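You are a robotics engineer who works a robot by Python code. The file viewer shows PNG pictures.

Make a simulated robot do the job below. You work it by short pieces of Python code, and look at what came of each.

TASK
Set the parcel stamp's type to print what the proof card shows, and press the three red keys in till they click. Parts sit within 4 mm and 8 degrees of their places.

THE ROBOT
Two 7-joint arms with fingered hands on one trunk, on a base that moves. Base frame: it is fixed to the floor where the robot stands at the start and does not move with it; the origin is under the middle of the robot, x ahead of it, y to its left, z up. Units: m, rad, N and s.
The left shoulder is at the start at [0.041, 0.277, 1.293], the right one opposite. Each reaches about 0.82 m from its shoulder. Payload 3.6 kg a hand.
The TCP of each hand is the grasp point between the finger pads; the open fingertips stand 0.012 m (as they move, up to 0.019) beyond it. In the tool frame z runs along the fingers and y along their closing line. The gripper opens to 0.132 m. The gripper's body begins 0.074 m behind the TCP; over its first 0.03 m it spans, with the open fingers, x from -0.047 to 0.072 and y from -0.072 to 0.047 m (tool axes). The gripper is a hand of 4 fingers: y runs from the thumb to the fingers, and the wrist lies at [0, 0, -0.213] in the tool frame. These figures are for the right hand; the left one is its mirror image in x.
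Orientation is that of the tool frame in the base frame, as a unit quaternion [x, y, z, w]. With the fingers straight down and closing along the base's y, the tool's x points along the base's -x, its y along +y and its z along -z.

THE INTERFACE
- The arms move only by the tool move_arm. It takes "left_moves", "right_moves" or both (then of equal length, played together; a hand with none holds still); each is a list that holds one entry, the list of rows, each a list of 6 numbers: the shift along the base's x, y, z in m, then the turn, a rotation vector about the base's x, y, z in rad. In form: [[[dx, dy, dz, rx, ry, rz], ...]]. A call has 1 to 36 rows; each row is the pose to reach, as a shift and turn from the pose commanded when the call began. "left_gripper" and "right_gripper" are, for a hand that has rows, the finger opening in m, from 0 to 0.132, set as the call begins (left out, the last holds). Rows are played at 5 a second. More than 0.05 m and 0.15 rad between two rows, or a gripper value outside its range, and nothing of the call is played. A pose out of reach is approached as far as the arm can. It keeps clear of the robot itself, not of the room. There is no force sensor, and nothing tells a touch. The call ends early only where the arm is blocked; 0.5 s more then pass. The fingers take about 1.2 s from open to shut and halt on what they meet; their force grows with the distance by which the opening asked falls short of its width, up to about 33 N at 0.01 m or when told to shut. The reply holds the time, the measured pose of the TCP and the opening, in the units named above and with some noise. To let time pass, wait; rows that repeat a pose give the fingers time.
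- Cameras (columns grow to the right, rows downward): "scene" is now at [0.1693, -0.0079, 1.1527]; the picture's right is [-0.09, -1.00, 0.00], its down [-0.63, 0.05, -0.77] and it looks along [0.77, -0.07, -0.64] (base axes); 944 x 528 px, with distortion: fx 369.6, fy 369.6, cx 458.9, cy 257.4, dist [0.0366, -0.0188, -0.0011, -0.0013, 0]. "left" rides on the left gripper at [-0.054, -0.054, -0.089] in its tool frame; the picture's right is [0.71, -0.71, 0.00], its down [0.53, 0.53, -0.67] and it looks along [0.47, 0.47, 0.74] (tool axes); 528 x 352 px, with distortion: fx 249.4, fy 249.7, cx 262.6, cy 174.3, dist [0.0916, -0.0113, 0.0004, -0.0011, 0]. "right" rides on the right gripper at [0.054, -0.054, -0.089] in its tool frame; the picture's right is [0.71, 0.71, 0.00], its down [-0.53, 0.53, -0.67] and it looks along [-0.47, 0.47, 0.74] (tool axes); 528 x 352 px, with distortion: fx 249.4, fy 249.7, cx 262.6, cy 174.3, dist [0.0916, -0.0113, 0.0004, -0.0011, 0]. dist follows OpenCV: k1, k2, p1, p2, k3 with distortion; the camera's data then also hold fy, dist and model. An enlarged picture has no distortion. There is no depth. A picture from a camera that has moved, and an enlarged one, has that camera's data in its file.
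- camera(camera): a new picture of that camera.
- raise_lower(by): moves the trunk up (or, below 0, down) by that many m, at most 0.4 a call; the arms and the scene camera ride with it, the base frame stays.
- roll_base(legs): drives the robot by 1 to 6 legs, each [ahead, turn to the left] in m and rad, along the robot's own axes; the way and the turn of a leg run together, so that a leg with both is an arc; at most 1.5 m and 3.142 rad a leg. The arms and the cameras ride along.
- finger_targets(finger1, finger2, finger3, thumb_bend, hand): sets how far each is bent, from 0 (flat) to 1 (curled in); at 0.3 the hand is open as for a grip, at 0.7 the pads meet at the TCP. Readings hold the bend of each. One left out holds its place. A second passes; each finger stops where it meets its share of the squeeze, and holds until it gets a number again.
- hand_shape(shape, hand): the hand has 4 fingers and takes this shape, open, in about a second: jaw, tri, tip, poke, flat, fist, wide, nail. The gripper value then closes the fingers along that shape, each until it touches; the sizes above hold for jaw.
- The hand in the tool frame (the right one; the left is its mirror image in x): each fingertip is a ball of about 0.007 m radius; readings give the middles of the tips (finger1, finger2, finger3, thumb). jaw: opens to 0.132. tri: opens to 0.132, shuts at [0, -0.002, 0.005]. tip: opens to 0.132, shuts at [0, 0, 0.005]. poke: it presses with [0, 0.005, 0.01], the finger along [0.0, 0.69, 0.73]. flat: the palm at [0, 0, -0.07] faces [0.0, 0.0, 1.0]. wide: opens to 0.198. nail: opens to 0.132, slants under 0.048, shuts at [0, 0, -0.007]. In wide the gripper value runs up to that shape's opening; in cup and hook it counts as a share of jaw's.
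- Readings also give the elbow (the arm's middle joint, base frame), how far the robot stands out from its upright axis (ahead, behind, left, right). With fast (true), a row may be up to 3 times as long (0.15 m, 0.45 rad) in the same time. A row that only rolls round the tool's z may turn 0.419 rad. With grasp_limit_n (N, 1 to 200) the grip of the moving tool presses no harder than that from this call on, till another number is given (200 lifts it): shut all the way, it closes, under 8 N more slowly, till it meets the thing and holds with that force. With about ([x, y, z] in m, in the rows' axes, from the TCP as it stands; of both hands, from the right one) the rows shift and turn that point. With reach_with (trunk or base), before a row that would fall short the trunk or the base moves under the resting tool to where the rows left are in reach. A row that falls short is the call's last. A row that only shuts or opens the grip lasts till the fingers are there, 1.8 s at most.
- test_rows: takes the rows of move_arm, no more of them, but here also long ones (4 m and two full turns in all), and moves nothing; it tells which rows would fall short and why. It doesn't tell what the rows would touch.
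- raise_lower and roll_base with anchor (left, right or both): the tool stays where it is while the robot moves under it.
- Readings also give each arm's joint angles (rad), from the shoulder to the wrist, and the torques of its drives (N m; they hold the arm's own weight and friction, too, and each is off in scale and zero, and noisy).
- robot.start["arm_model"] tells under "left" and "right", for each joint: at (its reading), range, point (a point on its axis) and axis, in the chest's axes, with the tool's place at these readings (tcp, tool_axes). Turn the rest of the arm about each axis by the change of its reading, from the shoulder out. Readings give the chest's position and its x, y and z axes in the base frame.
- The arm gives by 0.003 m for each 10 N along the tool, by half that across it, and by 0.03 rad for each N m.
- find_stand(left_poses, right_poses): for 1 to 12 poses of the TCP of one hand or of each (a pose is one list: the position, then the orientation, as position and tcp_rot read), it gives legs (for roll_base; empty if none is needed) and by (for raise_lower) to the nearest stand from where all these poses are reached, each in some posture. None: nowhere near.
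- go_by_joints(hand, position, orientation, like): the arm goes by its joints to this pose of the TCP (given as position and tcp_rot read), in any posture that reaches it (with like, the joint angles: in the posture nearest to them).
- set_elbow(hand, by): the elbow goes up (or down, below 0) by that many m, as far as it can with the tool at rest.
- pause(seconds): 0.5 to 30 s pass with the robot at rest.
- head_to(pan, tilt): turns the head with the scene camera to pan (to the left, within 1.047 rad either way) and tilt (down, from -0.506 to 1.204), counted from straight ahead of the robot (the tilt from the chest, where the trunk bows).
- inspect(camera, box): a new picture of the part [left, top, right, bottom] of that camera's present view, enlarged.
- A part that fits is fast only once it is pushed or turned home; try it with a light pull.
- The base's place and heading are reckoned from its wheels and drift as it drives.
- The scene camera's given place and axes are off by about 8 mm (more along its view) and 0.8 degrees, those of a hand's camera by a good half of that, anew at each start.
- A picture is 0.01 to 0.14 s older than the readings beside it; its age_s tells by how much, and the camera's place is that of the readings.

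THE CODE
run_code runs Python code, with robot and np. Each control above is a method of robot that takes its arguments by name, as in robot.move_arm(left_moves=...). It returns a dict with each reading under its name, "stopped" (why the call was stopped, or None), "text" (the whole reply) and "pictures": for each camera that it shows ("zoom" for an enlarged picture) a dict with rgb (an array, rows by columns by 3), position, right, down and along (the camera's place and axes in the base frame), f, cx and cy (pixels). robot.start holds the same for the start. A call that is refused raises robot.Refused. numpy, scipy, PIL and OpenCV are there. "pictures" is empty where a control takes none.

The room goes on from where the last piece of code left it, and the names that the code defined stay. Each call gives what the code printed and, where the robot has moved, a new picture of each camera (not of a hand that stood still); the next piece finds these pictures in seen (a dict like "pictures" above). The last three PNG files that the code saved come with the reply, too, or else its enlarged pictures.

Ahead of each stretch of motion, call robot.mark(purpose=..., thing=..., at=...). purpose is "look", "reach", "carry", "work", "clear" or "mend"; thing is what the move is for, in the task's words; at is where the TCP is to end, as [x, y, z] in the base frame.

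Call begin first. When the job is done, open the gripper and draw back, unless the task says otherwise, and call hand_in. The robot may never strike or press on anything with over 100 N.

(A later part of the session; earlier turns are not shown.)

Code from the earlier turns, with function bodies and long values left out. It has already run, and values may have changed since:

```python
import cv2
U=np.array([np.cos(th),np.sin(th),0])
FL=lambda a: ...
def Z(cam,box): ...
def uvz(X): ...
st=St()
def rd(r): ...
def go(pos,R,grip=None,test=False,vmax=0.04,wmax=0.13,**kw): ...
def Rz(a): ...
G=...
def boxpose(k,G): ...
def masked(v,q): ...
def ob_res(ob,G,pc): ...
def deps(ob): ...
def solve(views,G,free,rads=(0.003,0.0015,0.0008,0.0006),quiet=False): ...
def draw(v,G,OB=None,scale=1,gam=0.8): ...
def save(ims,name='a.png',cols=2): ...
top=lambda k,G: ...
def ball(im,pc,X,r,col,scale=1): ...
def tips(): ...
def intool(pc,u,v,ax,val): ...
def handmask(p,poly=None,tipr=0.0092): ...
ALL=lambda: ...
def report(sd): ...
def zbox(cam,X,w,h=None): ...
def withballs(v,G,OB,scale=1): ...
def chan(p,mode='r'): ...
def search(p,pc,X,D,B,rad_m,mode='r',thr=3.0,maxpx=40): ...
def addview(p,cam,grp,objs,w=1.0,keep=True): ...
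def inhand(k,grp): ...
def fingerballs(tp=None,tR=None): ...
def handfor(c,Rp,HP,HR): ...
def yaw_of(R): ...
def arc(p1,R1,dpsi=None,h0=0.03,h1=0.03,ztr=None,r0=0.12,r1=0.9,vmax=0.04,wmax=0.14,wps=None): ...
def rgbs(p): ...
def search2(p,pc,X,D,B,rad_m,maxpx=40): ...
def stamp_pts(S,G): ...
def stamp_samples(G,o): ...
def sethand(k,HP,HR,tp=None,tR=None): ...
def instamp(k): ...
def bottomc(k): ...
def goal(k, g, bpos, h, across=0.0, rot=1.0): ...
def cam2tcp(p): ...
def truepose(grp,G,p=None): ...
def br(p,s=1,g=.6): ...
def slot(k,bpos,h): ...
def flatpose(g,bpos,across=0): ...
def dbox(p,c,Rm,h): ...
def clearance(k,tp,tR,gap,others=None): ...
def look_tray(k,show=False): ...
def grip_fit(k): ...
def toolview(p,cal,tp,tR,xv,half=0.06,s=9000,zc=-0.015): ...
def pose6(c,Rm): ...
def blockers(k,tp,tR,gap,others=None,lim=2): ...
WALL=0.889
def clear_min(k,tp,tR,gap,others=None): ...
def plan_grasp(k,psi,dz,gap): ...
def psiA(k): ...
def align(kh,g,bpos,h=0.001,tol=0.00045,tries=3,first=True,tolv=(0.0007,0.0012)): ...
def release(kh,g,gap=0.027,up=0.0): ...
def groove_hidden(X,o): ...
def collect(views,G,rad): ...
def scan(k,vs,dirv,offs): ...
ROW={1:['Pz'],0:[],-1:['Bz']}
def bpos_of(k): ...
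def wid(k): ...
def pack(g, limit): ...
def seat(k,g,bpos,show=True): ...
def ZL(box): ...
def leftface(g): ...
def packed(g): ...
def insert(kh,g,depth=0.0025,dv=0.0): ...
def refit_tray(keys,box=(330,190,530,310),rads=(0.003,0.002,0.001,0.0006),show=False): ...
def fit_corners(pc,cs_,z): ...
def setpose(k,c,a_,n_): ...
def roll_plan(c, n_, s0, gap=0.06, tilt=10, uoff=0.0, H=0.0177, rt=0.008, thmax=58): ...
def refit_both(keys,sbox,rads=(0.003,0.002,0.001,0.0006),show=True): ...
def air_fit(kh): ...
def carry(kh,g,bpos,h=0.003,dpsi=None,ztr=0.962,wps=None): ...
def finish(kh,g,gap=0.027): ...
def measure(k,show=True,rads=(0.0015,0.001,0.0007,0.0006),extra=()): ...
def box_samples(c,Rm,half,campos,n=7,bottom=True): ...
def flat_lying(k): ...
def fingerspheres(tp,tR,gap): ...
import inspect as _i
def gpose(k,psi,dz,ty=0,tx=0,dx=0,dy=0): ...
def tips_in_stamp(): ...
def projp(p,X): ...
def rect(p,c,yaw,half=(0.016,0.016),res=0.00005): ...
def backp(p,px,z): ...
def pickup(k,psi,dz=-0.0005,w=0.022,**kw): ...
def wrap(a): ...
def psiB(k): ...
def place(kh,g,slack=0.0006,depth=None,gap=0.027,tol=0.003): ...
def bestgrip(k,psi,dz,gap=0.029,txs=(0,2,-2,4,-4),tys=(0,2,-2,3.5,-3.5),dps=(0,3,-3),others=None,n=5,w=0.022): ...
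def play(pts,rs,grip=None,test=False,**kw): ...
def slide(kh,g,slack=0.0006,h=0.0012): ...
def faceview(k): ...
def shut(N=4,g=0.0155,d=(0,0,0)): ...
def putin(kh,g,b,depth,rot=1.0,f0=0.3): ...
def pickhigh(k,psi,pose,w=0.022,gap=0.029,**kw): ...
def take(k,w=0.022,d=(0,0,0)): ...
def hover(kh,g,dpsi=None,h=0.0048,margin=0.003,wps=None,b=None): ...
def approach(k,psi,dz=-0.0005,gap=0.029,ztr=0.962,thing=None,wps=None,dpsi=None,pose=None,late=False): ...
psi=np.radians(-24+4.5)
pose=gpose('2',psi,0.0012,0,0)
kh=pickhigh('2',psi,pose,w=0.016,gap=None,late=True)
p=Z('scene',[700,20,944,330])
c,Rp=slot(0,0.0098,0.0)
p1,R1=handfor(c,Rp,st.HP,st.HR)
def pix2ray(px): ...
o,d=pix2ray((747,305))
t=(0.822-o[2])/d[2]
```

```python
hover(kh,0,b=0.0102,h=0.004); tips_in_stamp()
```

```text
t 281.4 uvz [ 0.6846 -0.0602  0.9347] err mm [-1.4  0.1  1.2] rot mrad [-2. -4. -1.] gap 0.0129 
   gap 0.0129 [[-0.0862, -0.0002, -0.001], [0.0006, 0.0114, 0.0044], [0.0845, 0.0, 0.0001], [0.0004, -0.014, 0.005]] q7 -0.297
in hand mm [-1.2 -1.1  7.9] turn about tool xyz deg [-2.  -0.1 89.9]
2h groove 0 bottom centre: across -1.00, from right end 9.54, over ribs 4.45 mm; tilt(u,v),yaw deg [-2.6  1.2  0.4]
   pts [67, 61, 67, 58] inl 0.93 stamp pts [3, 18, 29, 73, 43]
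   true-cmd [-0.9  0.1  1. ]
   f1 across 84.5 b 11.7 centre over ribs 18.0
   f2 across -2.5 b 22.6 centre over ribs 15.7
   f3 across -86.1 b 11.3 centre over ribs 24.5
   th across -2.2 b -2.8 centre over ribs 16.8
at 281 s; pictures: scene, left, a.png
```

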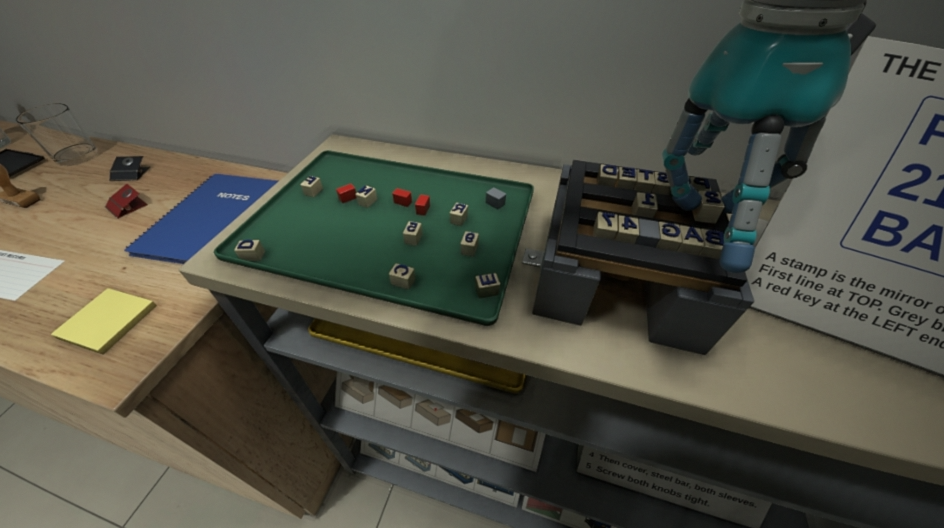

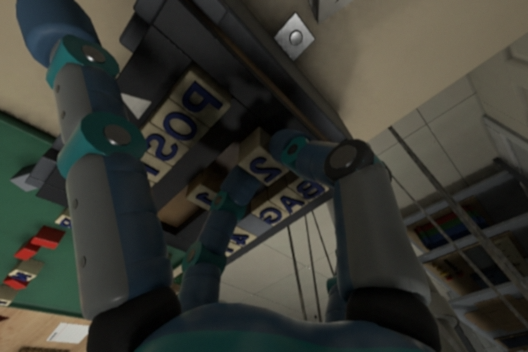

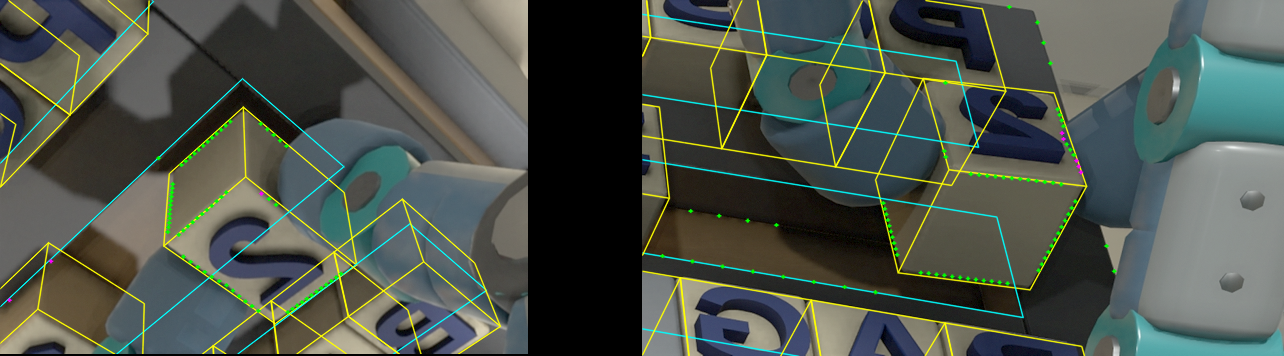

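```python
p,R=goal(kh,0,0.0108,0.0015,rot=0.7); go(p,R,vmax=0.004); st.last=measure(kh); tips_in_stamp()
o,rv=st.last
if abs(o[0])<0.0012 and o[2]>-0.0004 and o[1]>0.009:
    insert(kh,0,depth=0.0028); tips_in_stamp()
```

```text
t 282.3 uvz [ 0.6859 -0.0577  0.9305] err mm [-0.9  1.8 -0.1] rot mrad [ 1.  0. -3.] gap 0.0129 
in hand mm [-1.1 -1.   7.9] turn about tool xyz deg [  0.3  -1.6 -89.8]
2h groove 0 bottom centre: across -0.41, from right end 11.91, over ribs 0.94 mm; tilt(u,v),yaw deg [-1.   0.8 -0.3]
   pts [67, 59, 67, 55] inl 0.92 stamp pts [6, 17, 34, 74, 50]
   f1 across 85.1 b 12.9 centre over ribs 15.3
   f2 across -1.8 b 24.6 centre over ribs 12.7
   f3 across -85.5 b 13.6 centre over ribs 20.3
   th across -1.7 b -0.8 centre over ribs 12.9
t 283.4 uvz [ 0.687  -0.059   0.9275] err mm [-0.1  0.6  0.6] rot mrad [-1.  4. -7.] gap 0.0103 
in hand mm [-0.7 -0.5  8.2] turn about tool xyz deg [  1.    1.1 -89.2]
2h groove 0 bottom centre: across 0.64, from right end 11.38, over ribs -3.82 mm; tilt(u,v),yaw deg [-3.4  2.  -0.9]
   pts [32, 36, 27, 35] inl 0.86 stamp pts [5, 18, 29, 79, 46]
   f1 across 87.4 b 12.5 centre over ribs 12.3
   f2 across -0.4 b 25.6 centre over ribs 6.0
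   f3 across -84.0 b 13.5 centre over ribs 15.6
   th across 0.4 b -1.0 centre over ribs 8.7
at 283 s; pictures: scene, left, a.png
```

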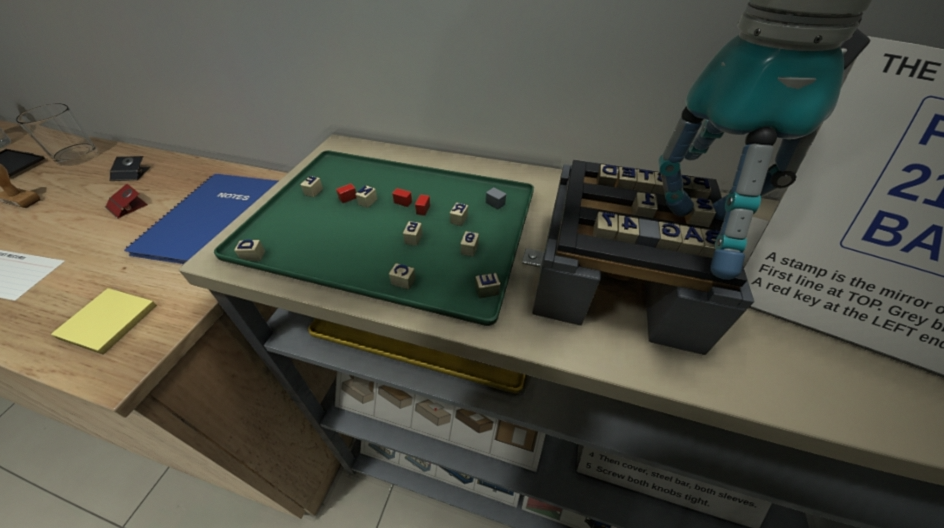

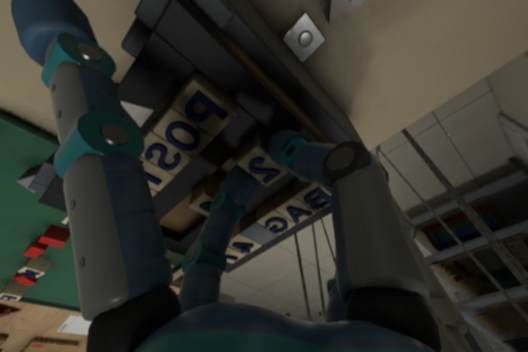

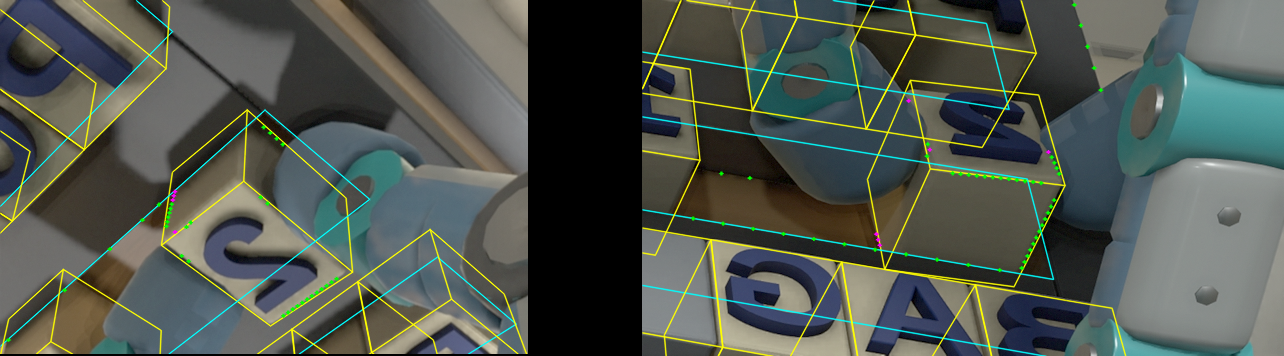

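```python
a=ZL([215,115,325,190]); b=zbox('scene',G['p_'+kh][:3],70)
save([br(a,1.6,0.5),br(b,1,0.5)],'a.png'); print(st.r['left_fingertips'])
st.last=measure(kh,show=False,rads=(0.002,0.0015,0.001,0.0006))
save([draw(st.vs[0],G,st.OB,1.6,0.5),draw(st.vs[1],G,st.OB,1,0.5)],'b.png')
```

```text
[[-0.0868, -0.0001, -0.0024], [0.0007, 0.0131, 0.0065], [0.0846, 0.0006, 0.0003], [0.0, -0.0136, 0.0047]]
in hand mm [-0.5 -0.3  8.6] turn about tool xyz deg [ -0.8   3.2 -90. ]
2h groove 0 bottom centre: across -0.08, from right end 11.61, over ribs -4.28 mm; tilt(u,v),yaw deg [-3.5  4.6 -0.1]
   pts [41, 41, 35, 40] inl 0.87 stamp pts [5, 18, 28, 78, 47]
at 283 s; pictures: a.png, b.png
```

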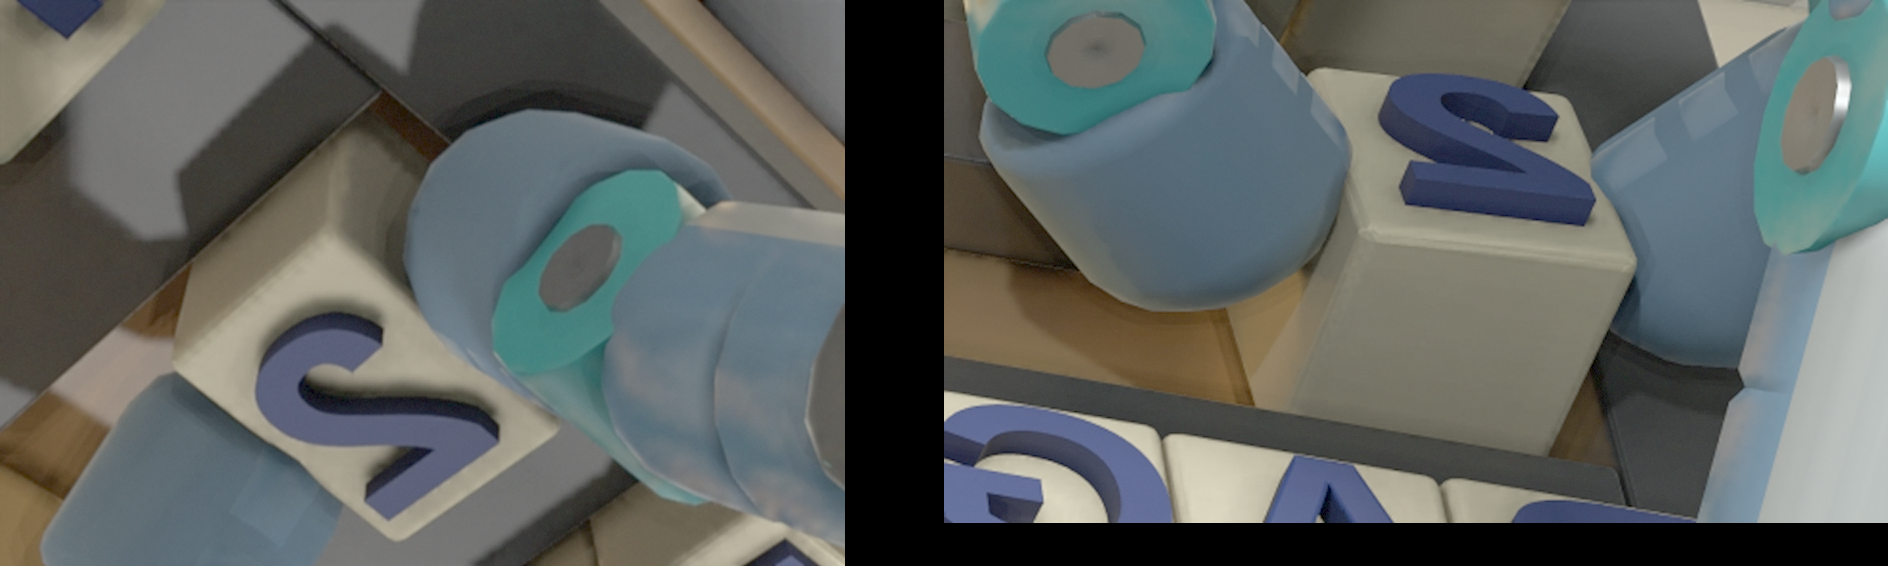

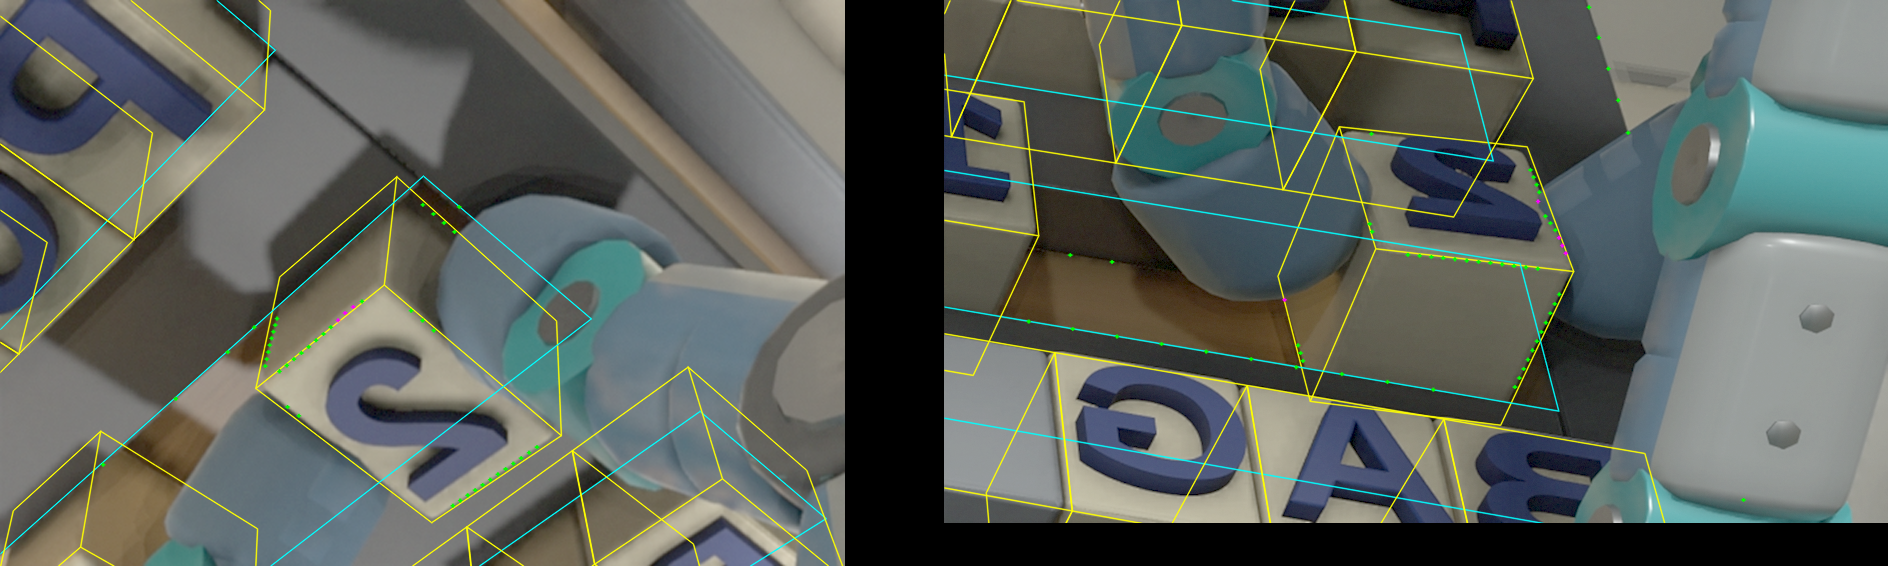

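```python
res=release(kh,0,gap=0.0225); st.gw=0.022; ROW[0]=['2z','1z']; print(ROW)
```

```text
open t 284.7 0.024 [[-0.093, 0.0003, -0.007], [0.0003, 0.0182, 0.0048], [0.0944, -0.0001, -0.0078], [0.0, -0.0179, 0.0052]]
2z groove 0 bottom centre: across -0.60, from right end 12.02, over ribs -7.28 mm; tilt(u,v),yaw deg [-0.7 -0.2 -0.3]
   pts [64, 0, 63, 0]
{1: ['Pz', 'Oz', 'Sz', 'Tz', 'E1z', 'D1z'], 0: ['2z', '1z'], -1: ['Bz', 'Az', 'Gz', 'g2z', '4z', '7z']}
at 285 s; pictures: scene, left, a.png
```

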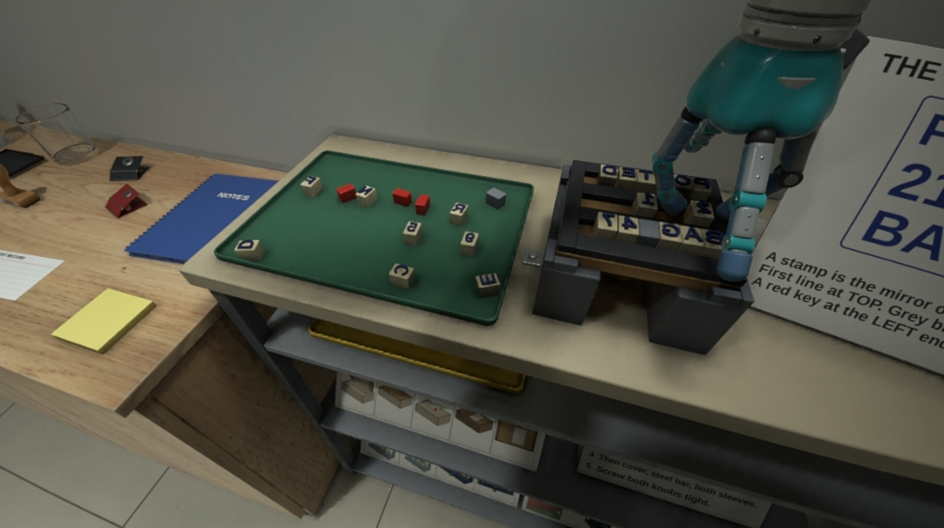

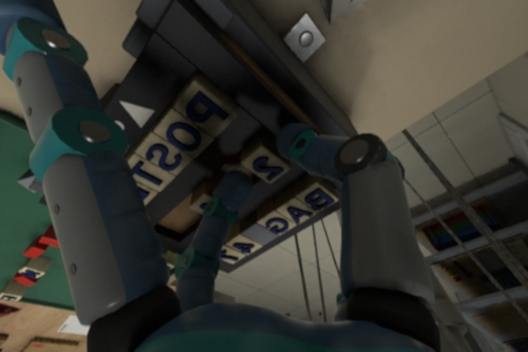

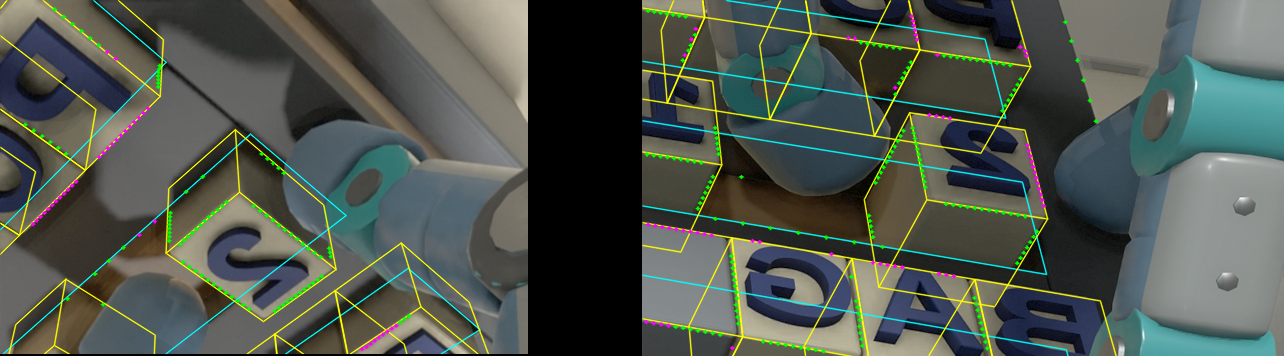

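```python
bestgrip('g1',psiA('g1'),0.0028,txs=(0,),dps=(0,3,-3),n=3); bestgrip('D2',psiB('D2'),0.0028,txs=(0,),n=3); bestgrip('C',psiA('C'),0.0028,txs=(0,),tys=(-3.5,-2.5),n=3); None
```

```text
g1 -51 tx,ty,dpsi (0, 0, 0) ['side-floor 16.4', 'side-9 18.3', 'side-R 21.2'] ['side-floor 8.9', 'side-R 8.9', 'side-9 12.6']
g1 -51 tx,ty,dpsi (0, 2, 0) ['side-floor 13.1', 'side-9 19.8', 'side-R 22.4'] ['side-floor 6.0', 'side-R 9.8', 'side-9 13.6']
g1 -51 tx,ty,dpsi (0, -2, 0) ['side-floor 13.1', 'side-9 17.1', 'side-R 19.6'] ['side-floor 6.0', 'side-R 8.4', 'side-9 12.1']
D2 -6 tx,ty,dpsi (0, 0, 0) ['side-floor 16.4', 'cam-wall 191.2', 'side-wall 191.2'] ['side-floor 8.9', 'cam-wall 191.2', 'side-wall 201.7']
D2 -6 tx,ty,dpsi (0, 2, 0) ['side-floor 13.1', 'cam-wall 187.9', 'side-wall 190.8'] ['side-floor 6.0', 'cam-wall 187.9', 'side-wall 201.5']
D2 -6 tx,ty,dpsi (0, -2, 0) ['side-floor 13.1', 'side-wall 191.8', 'cam-wall 194.5'] ['side-floor 6.0', 'cam-wall 194.5', 'side-wall 201.9']
C -28 tx,ty,dpsi (0, -2.5, 0) ['side-floor 12.3', 'side-R 16.4', 'side-5 17.0'] ['side-floor 5.3', 'side-5 7.1', 'side-R 20.2']
C -28 tx,ty,dpsi (0, -3.5, 0) ['side-floor 10.7', 'side-R 17.8', 'side-5 17.9'] ['side-floor 3.9', 'side-5 7.9', 'side-R 20.9']
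C -28 tx,ty,dpsi (0, -2.5, 3) ['side-floor 12.3', 'side-5 15.0', 'side-R 19.1'] ['side-5 4.1', 'side-floor 5.3', 'side-R 22.3']
at 285 s; pictures: none, as the robot has not moved
```

```python
psi=psiA('g1'); pose=gpose('g1',psi,0.0028,0,0)
kh=pickhigh('g1',psi,pose,late=True,thing='grey blank'); hover(kh,0,margin=0.0035); tips_in_stamp()
```

```text
t 287.3 uvz [0.7732 0.1381 0.8659] err mm [ 1.   1.5 -0.5] rot mrad [ 0.  2. -5.] gap 0.0233 
n 144 median |r| 0.56 inl 0.86
true-reading mm [-0.7 -0.9  0.8] piece top in tool [-0.2 -0.7 23.1]
t 288.4 uvz [0.7717 0.1374 0.8453] err mm [-0.2  1.2 -0.9] rot mrad [-0. -0. -5.] gap 0.0301 
n 102 median |r| 0.55 inl 0.96
true-reading mm [-0.1 -1.1  1.3] piece top in tool [-0.3  0.6  3. ]
   off the plan (tool) mm [ 0.3 -0.6 -0.2]
shut t 290.7 gap 0.0189 [[-0.0855, 0.0001, -0.0005], [0.0, 0.0159, 0.0055], [0.0833, 0.0, -0.0005], [-0.0002, -0.0156, 0.005]]
n 202 median |r| 0.46 inl 0.9
in hand mm [-0.1  0.7 10.2] turn about tool xyz deg [ 0.2 -1.3  0.3]
t 291.7 uvz [0.7714 0.137  0.8574] err mm [-0.6  0.8  1.2] rot mrad [ 2.  2. -5.] gap 0.0187 
in hand mm [-0.4  0.5  9.9] turn about tool xyz deg [ 0.6 -1.8  0.2]
   pts [48, 50, 42]
   tips [[-0.0855, 0.0001, -0.0005], [0.0, 0.0159, 0.0055], [0.0833, 0.0, -0.0005], [-0.0002, -0.0156, 0.005]]
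t 294.5 uvz [0.6869 0.0041 0.9358] err mm [ 0.1 -0.3 -1.1] rot mrad [ 4.  0. -5.] gap 0.0187 
   gap 0.0187 [[-0.0855, 0.0001, -0.0005], [0.0, 0.0159, 0.0055], [0.0833, 0.0, -0.0005], [-0.0002, -0.0156, 0.005]] q7 -1.768
in hand mm [-0.3  0.5 10.1] turn about tool xyz deg [-1.  -1.2  0.8]
g1h groove 0 bottom centre: across 1.35, from right end 76.54, over ribs 4.69 mm; tilt(u,v),yaw deg [ 0.8 -1.8 -0.9]
   pts [52, 52, 51, 47] inl 0.91 stamp pts [12, 40, 48, 85, 26]
   true-cmd [1.  0.1 0.1]
   f1 across 0.5 b -9.1 centre over ribs 20.7
   f2 across 16.4 b 76.5 centre over ribs 18.1
   f3 across 0.5 b 159.6 centre over ribs 26.9
   th across -15.1 b 76.3 centre over ribs 18.1
at 295 s; pictures: scene, left, a.png
```

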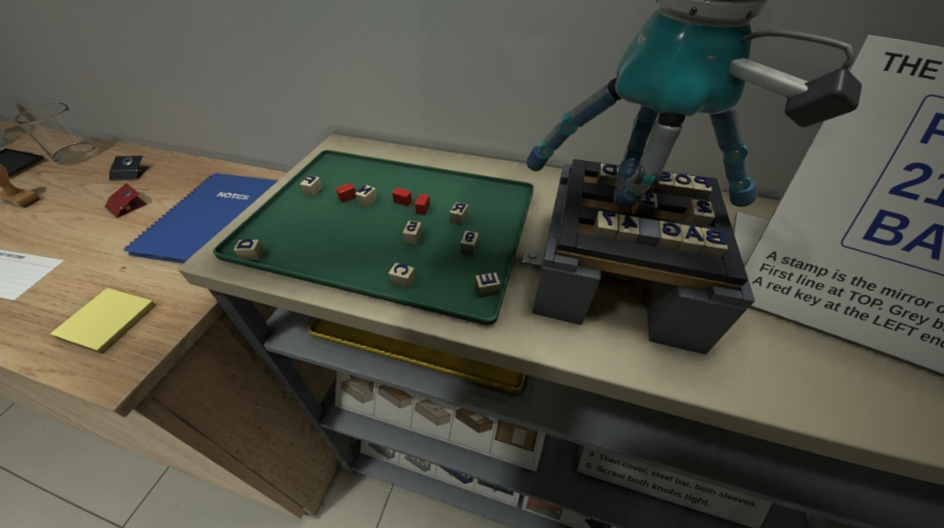

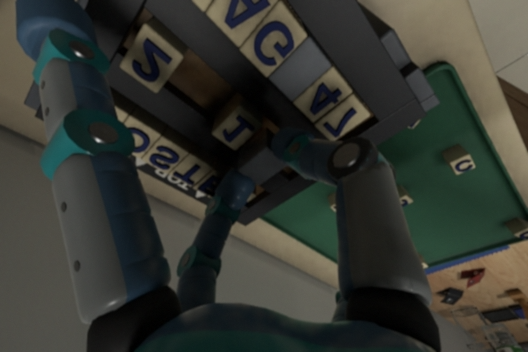

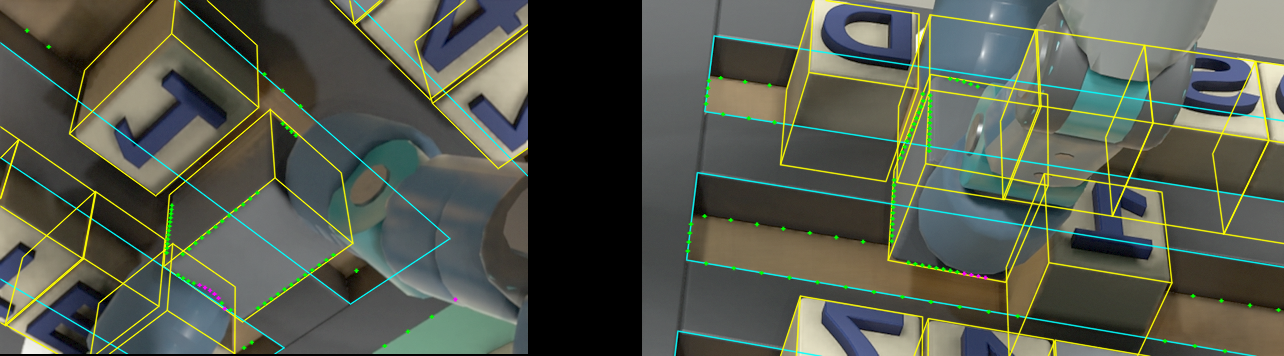

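```python
def place0(kh,slack=0.0006,depth=0.0021,gap=0.0255,tol=0.003):
    b=slide(kh,0,slack,h=0.0016); o,rv=st.last
    if abs(o[0])>0.0013 or o[2]<-0.0004 or not -0.0012<o[1]-b<tol or np.abs(rv).max()>0.07: print('CHECK before insert'); return False
    insert(kh,0,depth=depth,dv=0.0003 if o[1]-b<0.001 else 0.0); return finish(kh,0,gap)
print(place0(kh,slack=0.0))
```

```text
t 296.6 uvz [ 0.6846 -0.0303  0.9333] err mm [-1.1  1.3 -0.5] rot mrad [ 1.  3. -2.] gap 0.0187 
in hand mm [-0.2  0.7 10.1] turn about tool xyz deg [-0.4 -0.8  0.6]
g1h groove 0 bottom centre: across -1.39, from right end 41.74, over ribs 0.39 mm; tilt(u,v),yaw deg [0.3 0.9 0.4]
   pts [40, 30, 42, 29] inl 0.88 stamp pts [10, 9, 41, 76, 42]
CHECK before insert
False
at 297 s; pictures: scene, left, a.png
```

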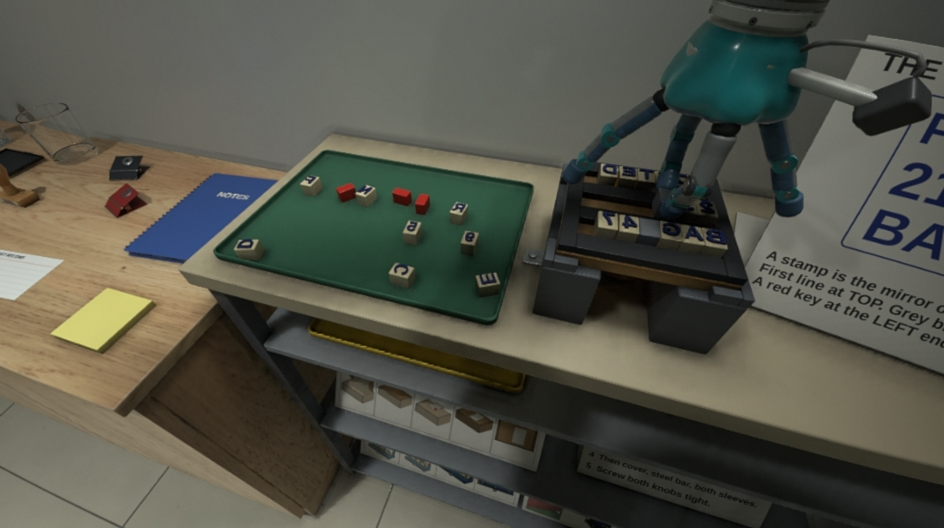

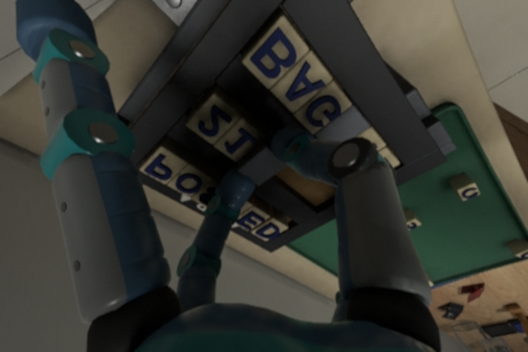

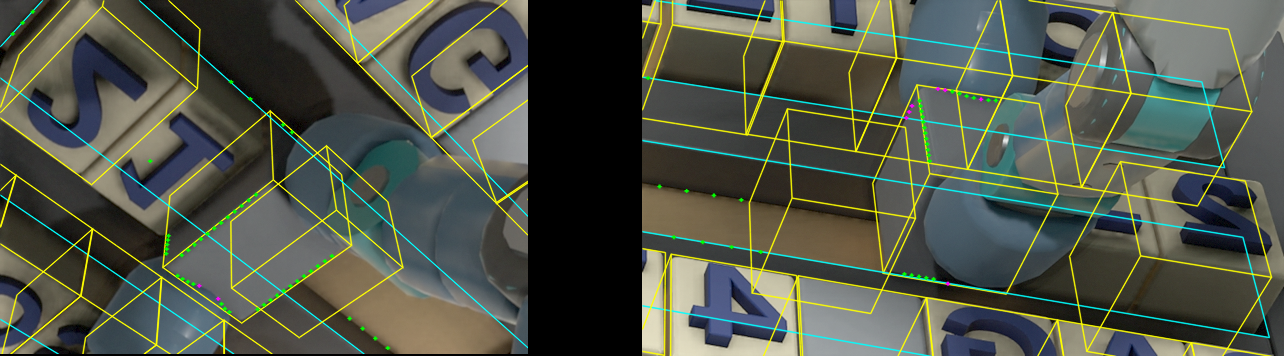

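```python
st.last=measure(kh,rads=(0.002,0.0012,0.0007,0.0006)); print(np.round(uvz(truepose(st.gl,G)[0]-st.cp)*1e3,1)); tips_in_stamp()
```

```text
in hand mm [-0.2  0.7 10. ] turn about tool xyz deg [ 0.  -0.8  0.7]
g1h groove 0 bottom centre: across -1.48, from right end 41.73, over ribs 0.38 mm; tilt(u,v),yaw deg [0.3 1.3 0.2]
   pts [39, 50, 40, 50] inl 0.91 stamp pts [9, 17, 43, 81, 42]
[-0.4  1.5 -1.1]
   f1 across -0.2 b -43.8 centre over ribs 17.8
   f2 across 14.0 b 42.0 centre over ribs 13.1
   f3 across -3.1 b 124.9 centre over ribs 21.2
   th across -17.4 b 41.3 centre over ribs 14.4
at 297 s; pictures: a.png
```

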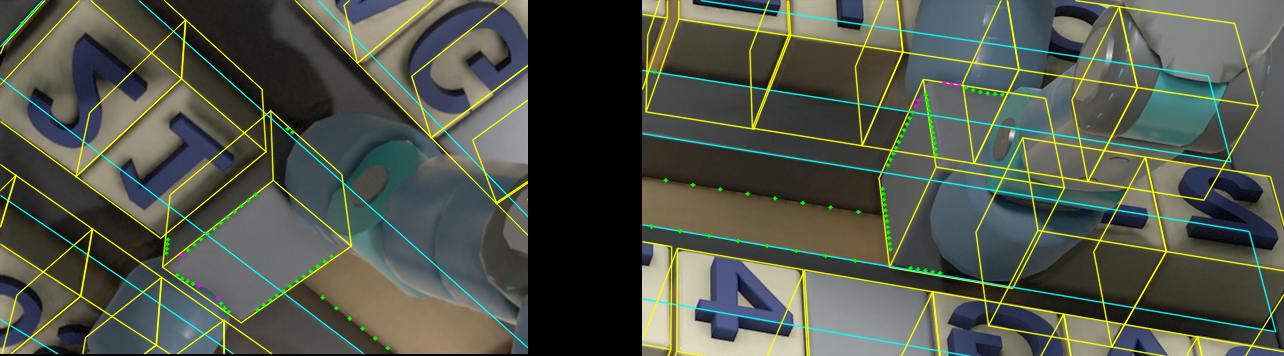

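```python
insert(kh,0,depth=0.0019,dv=0.0); tips_in_stamp(); print(finish(kh,0,0.0255))
```

```text
t 297.4 uvz [ 0.6851 -0.0306  0.9323] err mm [-1.8  1.   0.8] rot mrad [ 1.  3. -2.] gap 0.0187 
in hand mm [-0.3  0.6 10.1] turn about tool xyz deg [ 0.  -0.8  0.7]
g1h groove 0 bottom centre: across -0.40, from right end 40.80, over ribs -0.17 mm; tilt(u,v),yaw deg [0.4 1.2 0.2]
   pts [40, 45, 42, 45] inl 0.9 stamp pts [6, 18, 45, 83, 44]
   f1 across 0.7 b -44.7 centre over ribs 17.2
   f2 across 15.1 b 41.1 centre over ribs 12.6
   f3 across -1.9 b 124.0 centre over ribs 20.7
   th across -16.4 b 40.5 centre over ribs 13.8
t 298.2 uvz [ 0.6862 -0.0323  0.9287] err mm [-0.9 -0.7 -1.3] rot mrad [ 1.  3. -5.] gap 0.0187 
in hand mm [-0.2  0.4 10.1] turn about tool xyz deg [-0.1 -0.7  1. ]
g1h groove 0 bottom centre: across -0.01, from right end 40.73, over ribs -2.93 mm; tilt(u,v),yaw deg [ 0.3  1.2 -0.1]
   pts [36, 44, 36, 44] inl 0.9 stamp pts [6, 18, 41, 83, 42]
open t 299.5 0.0242 [[-0.0931, -0.0005, -0.0063], [0.0007, 0.0203, 0.005], [0.0935, 0.0002, -0.0066], [-0.0003, -0.0189, 0.0056]]
g1z groove 0 bottom centre: across 0.34, from right end 40.33, over ribs -8.05 mm; tilt(u,v),yaw deg [-0.5 -0.1 -0.2]
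   pts [27, 0, 41, 0]
True
at 300 s; pictures: scene, left, a.png
```

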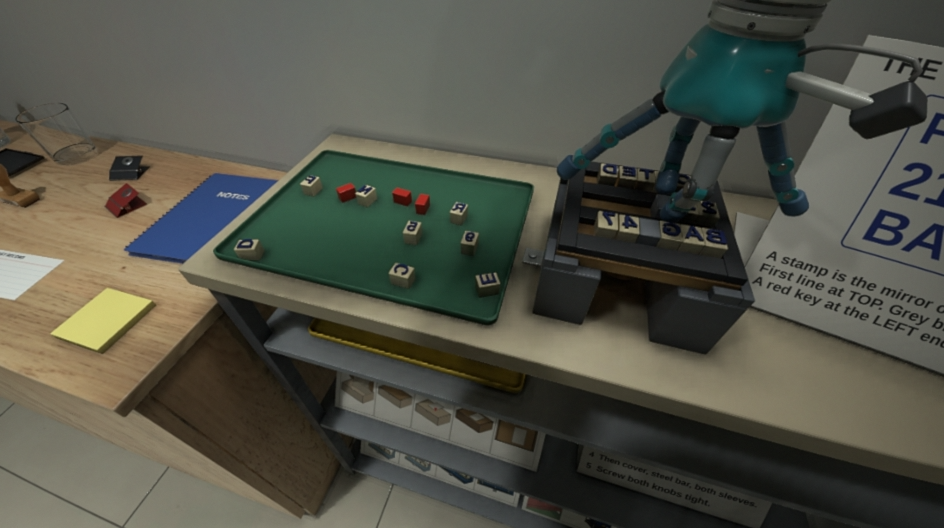

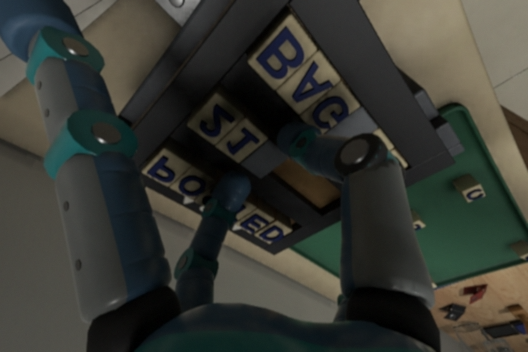

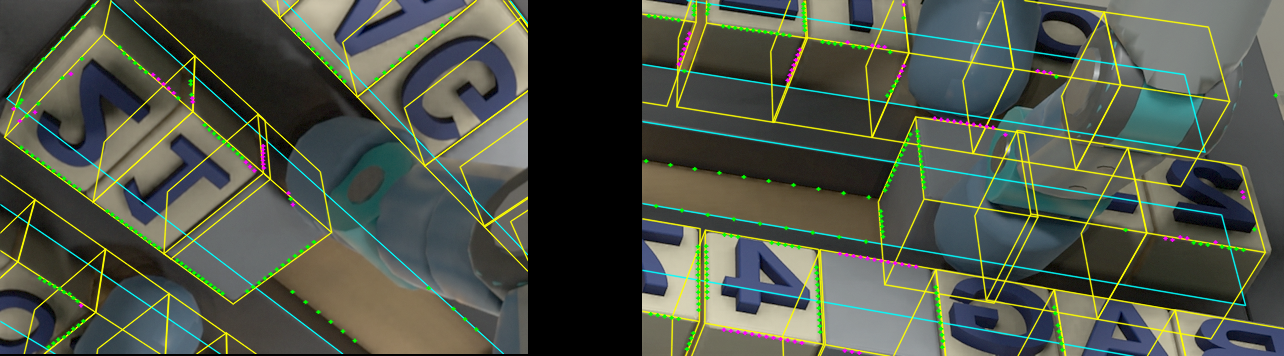

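```python
pack(0,0.0484)
def slide(kh,g,slack=0.0006,h=0.0012):
    b=packed(g)+wid(kh)/2+slack; p,R=goal(kh,g,b,h,rot=0.7); Rs=Rz(G['stamp'][2]); d=p-st.cp; dv=(d@Rs[:,1])*Rs[:,1]; L=np.linalg.norm(dv)
    free=max(st.last[0][1]-wid(kh)/2-leftface(g)-0.001,0); f0=float(np.clip(free/max(L,1e-6),0.15,0.6))
    n=max(int(np.ceil(L*(1-f0)/0.004)),1); p0=st.cp+d-dv
    pts=[p0+dv*f0]+[p0+dv*(f0+(1-f0)*(i+1)/n) for i in range(n)]
    play(pts,[R]*len(pts)); pack(g,b-wid(kh)/2+0.001); st.last=measure(kh); pack(g,st.last[0][1]-wid(kh)/2); return b
psi=psiB('D2'); pose=gpose('D2',psi,0.0028,0,0)
kh=pickhigh('D2',psi,pose,late=True); hover(kh,0,margin=0.003); tips_in_stamp()
```

```text
t 303.6 uvz [0.6011 0.3817 0.8675] err mm [0.6 0.7 1.1] rot mrad [-2.  6. -9.] gap 0.0242 
n 75 median |r| 0.42 inl 0.88
true-reading mm [ 0.6 -1.9 -1.3] piece top in tool [ 0.7  1.6 22.6]
t 304.5 uvz [0.5992 0.3803 0.8469] err mm [-0.4 -1.6  0.4] rot mrad [-2.  6. -9.] gap 0.0275 
n 82 median |r| 0.62 inl 0.89
true-reading mm [ 0.8 -0.2 -0.9] piece top in tool [-0.8  0.7  2.4]
   off the plan (tool) mm [ 0.8 -0.7  0.4]
shut t 306.6 gap 0.02 [[-0.0873, 0.0003, -0.002], [-0.0003, 0.0166, 0.0046], [0.0825, 0.0003, -0.0001], [-0.0001, -0.0157, 0.0056]]
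n 109 median |r| 0.41 inl 0.89
in hand mm [-0.4  0.4 10.6] turn about tool xyz deg [-0.1  0.6  0.1]
t 307.5 uvz [0.6004 0.3818 0.8576] err mm [ 0.8 -0.1  1.1] rot mrad [-3.  1.  1.] gap 0.02 
Traceback (most recent call last):
  File "code126", line 6, in pickhigh
    return take(k,w,d=d if abs(d[2])>0.0003 else (0,0,0))
  File "code130", line 7, in take
    r=go(st.cp+[0,0,0.010],st.cR,vmax=0.004); n=air_fit(kh); T=r['left_fingertips']; print('   tips',T)
                                                ~~~~~~~^^^^
  File "code79", line 9, in air_fit
    solve(vs,G,['v_'+gl,'v_'+gs],rads=(0.002,0.001),quiet=True); sethand(kh,st.HP,st.HR,*truepose(gl,G))
    ~~~~~^^^^^^^^^^^^^^^^^^^^^^^^^^^^^^^^^^^^^^^^^^^^^^^^^^^^^^
  File "code22", line 100, in solve
    allr=np.concatenate(allr); sd=np.sqrt(np.diag(np.linalg.inv(H)))
ValueError: need at least one array to concatenate
at 308 s; pictures: scene, left, 1019_zoom.png, 1020_zoom.png, 1022_zoom.png
```

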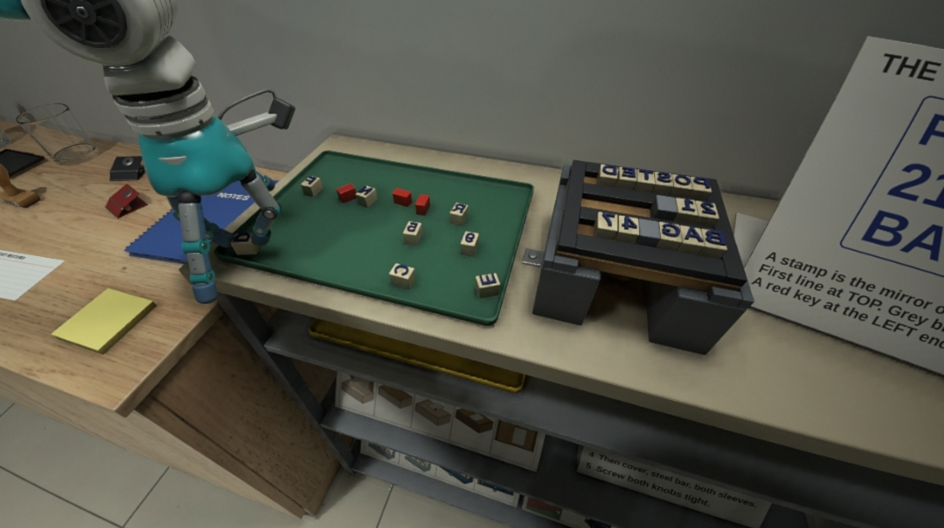

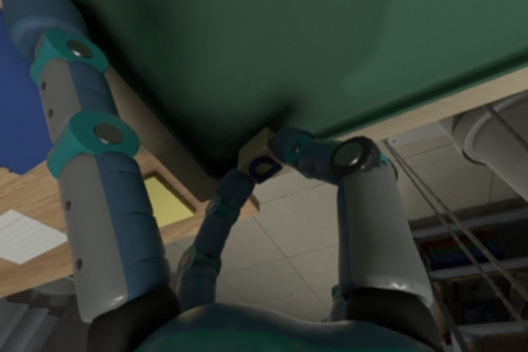

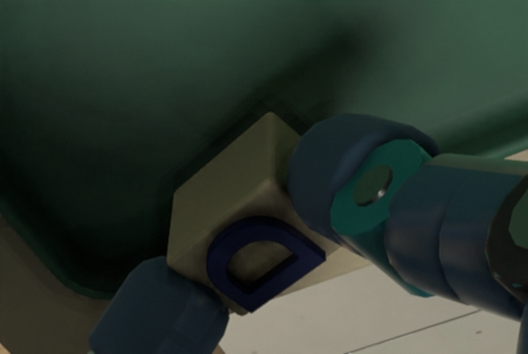

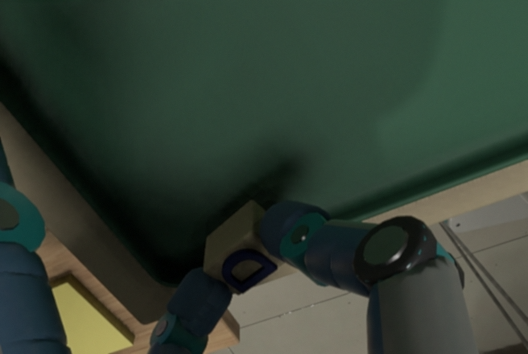

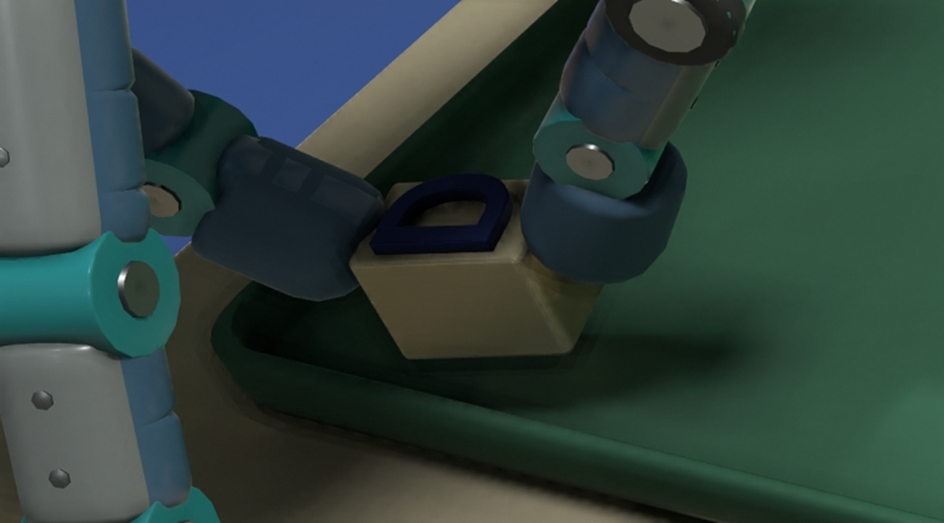

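```python
src=_i.getsource(air_fit).replace("    solve(vs,G,['v_'+gl,'v_'+gs],rads=(0.002,0.001),quiet=True); sethand","    try: solve(vs,G,['v_'+gl,'v_'+gs],rads=(0.002,0.001),quiet=True)\n    except ValueError: pass\n    sethand")
exec(src)
kh='D2h'; h0=st.HP.copy(); n=air_fit(kh); print(st.r['left_fingertips'])
if np.linalg.norm(st.HP-h0)<0.0015 and n[0]>20: hover(kh,0,margin=0.003); tips_in_stamp()
```

```text
in hand mm [-0.6  0.2 10.4] turn about tool xyz deg [-0.2 -0.3  0. ]
   pts [37, 33, 44]
[[-0.088, 0.0003, -0.0034], [-0.0003, 0.0166, 0.0046], [0.0825, 0.0003, -0.0001], [-0.0001, -0.0157, 0.0056]]
t 312.2 uvz [ 0.6877 -0.01    0.939 ] err mm [0.3 2.8 1.6] rot mrad [-7.  2. -7.] gap 0.02 
   gap 0.02 [[-0.088, 0.0003, -0.0034], [-0.0003, 0.0166, 0.0046], [0.0825, 0.0003, -0.0001], [-0.0001, -0.0157, 0.0056]] q7 1.306
in hand mm [-1.  -0.2  9.7] turn about tool xyz deg [-0.6  0.8  0.2]
D2h groove 0 bottom centre: across -0.59, from right end 61.00, over ribs 5.42 mm; tilt(u,v),yaw deg [-1.4  0.5 -0.7]
   pts [49, 42, 50, 41] inl 0.92 stamp pts [10, 25, 28, 84, 15]
   true-cmd [-0.9  1.4 -0.1]
   f1 across -0.2 b 148.3 centre over ribs 26.0
   f2 across -17.3 b 60.7 centre over ribs 19.0
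   f3 across -1.8 b -22.2 centre over ribs 24.8
   th across 15.0 b 60.2 centre over ribs 18.1
at 312 s; pictures: scene, left, a.png
```

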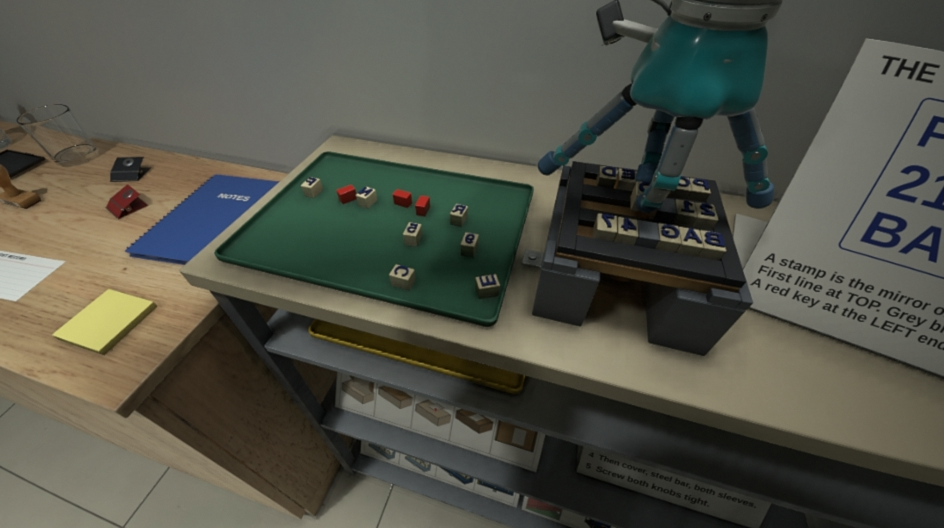

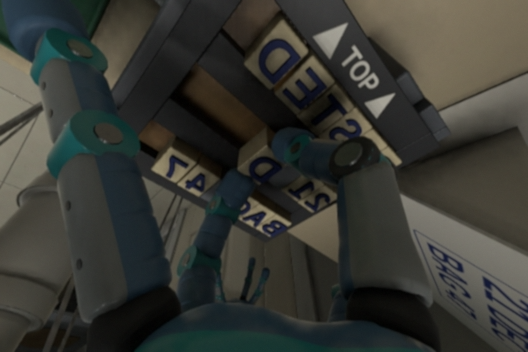

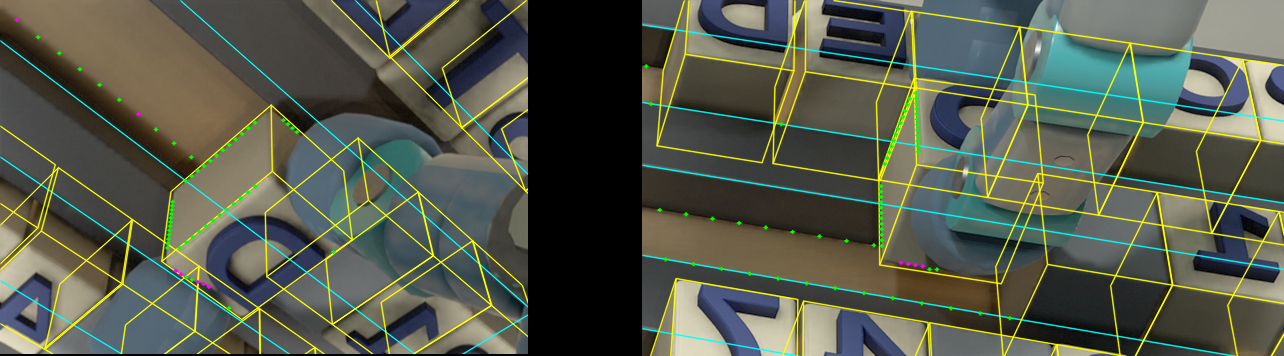

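```python
src=_i.getsource(measure)
src=src.replace("v['only']=['stamp']\n    solve(vs,G,['v_'+gl,'v_'+gs],rads=rads[:2],quiet=True)","v['only']=['stamp']+[j for g_ in ROW for j in ROW[g_] if g_!=st.g]\n    solve(vs,G,['v_'+gl,'v_'+gs],rads=(0.003,0.002,0.0012),quiet=True)\n    for v in vs: v['only']=['stamp']\n    solve(vs,G,['v_'+gl,'v_'+gs],rads=(0.001,),quiet=True)")
exec(src); MEASURE_SRC=src; st.g=0; st.vl=np.array([.001,.001,-.001,0,.0,.0007])
st.last=measure(kh,rads=(0.002,0.0012,0.0007,0.0006)); print(np.round(uvz(truepose(st.gl,G)[0]-st.cp)*1e3,1)); tips_in_stamp()
```

```text
in hand mm [-0.6  0.3 10.7] turn about tool xyz deg [-0.5  0.7  0.5]
D2h groove 0 bottom centre: across 1.88, from right end 60.59, over ribs 4.20 mm; tilt(u,v),yaw deg [-1.4  0.2 -0.9]
   pts [52, 42, 50, 41] inl 0.9 stamp pts [12, 25, 49, 83, 32]
[ 2.   1.4 -0.3]
   f1 across 2.5 b 148.4 centre over ribs 25.7
   f2 across -14.4 b 60.8 centre over ribs 18.8
   f3 across 1.2 b -22.1 centre over ribs 24.7
   th across 17.9 b 60.3 centre over ribs 18.0
at 312 s; pictures: a.png
```

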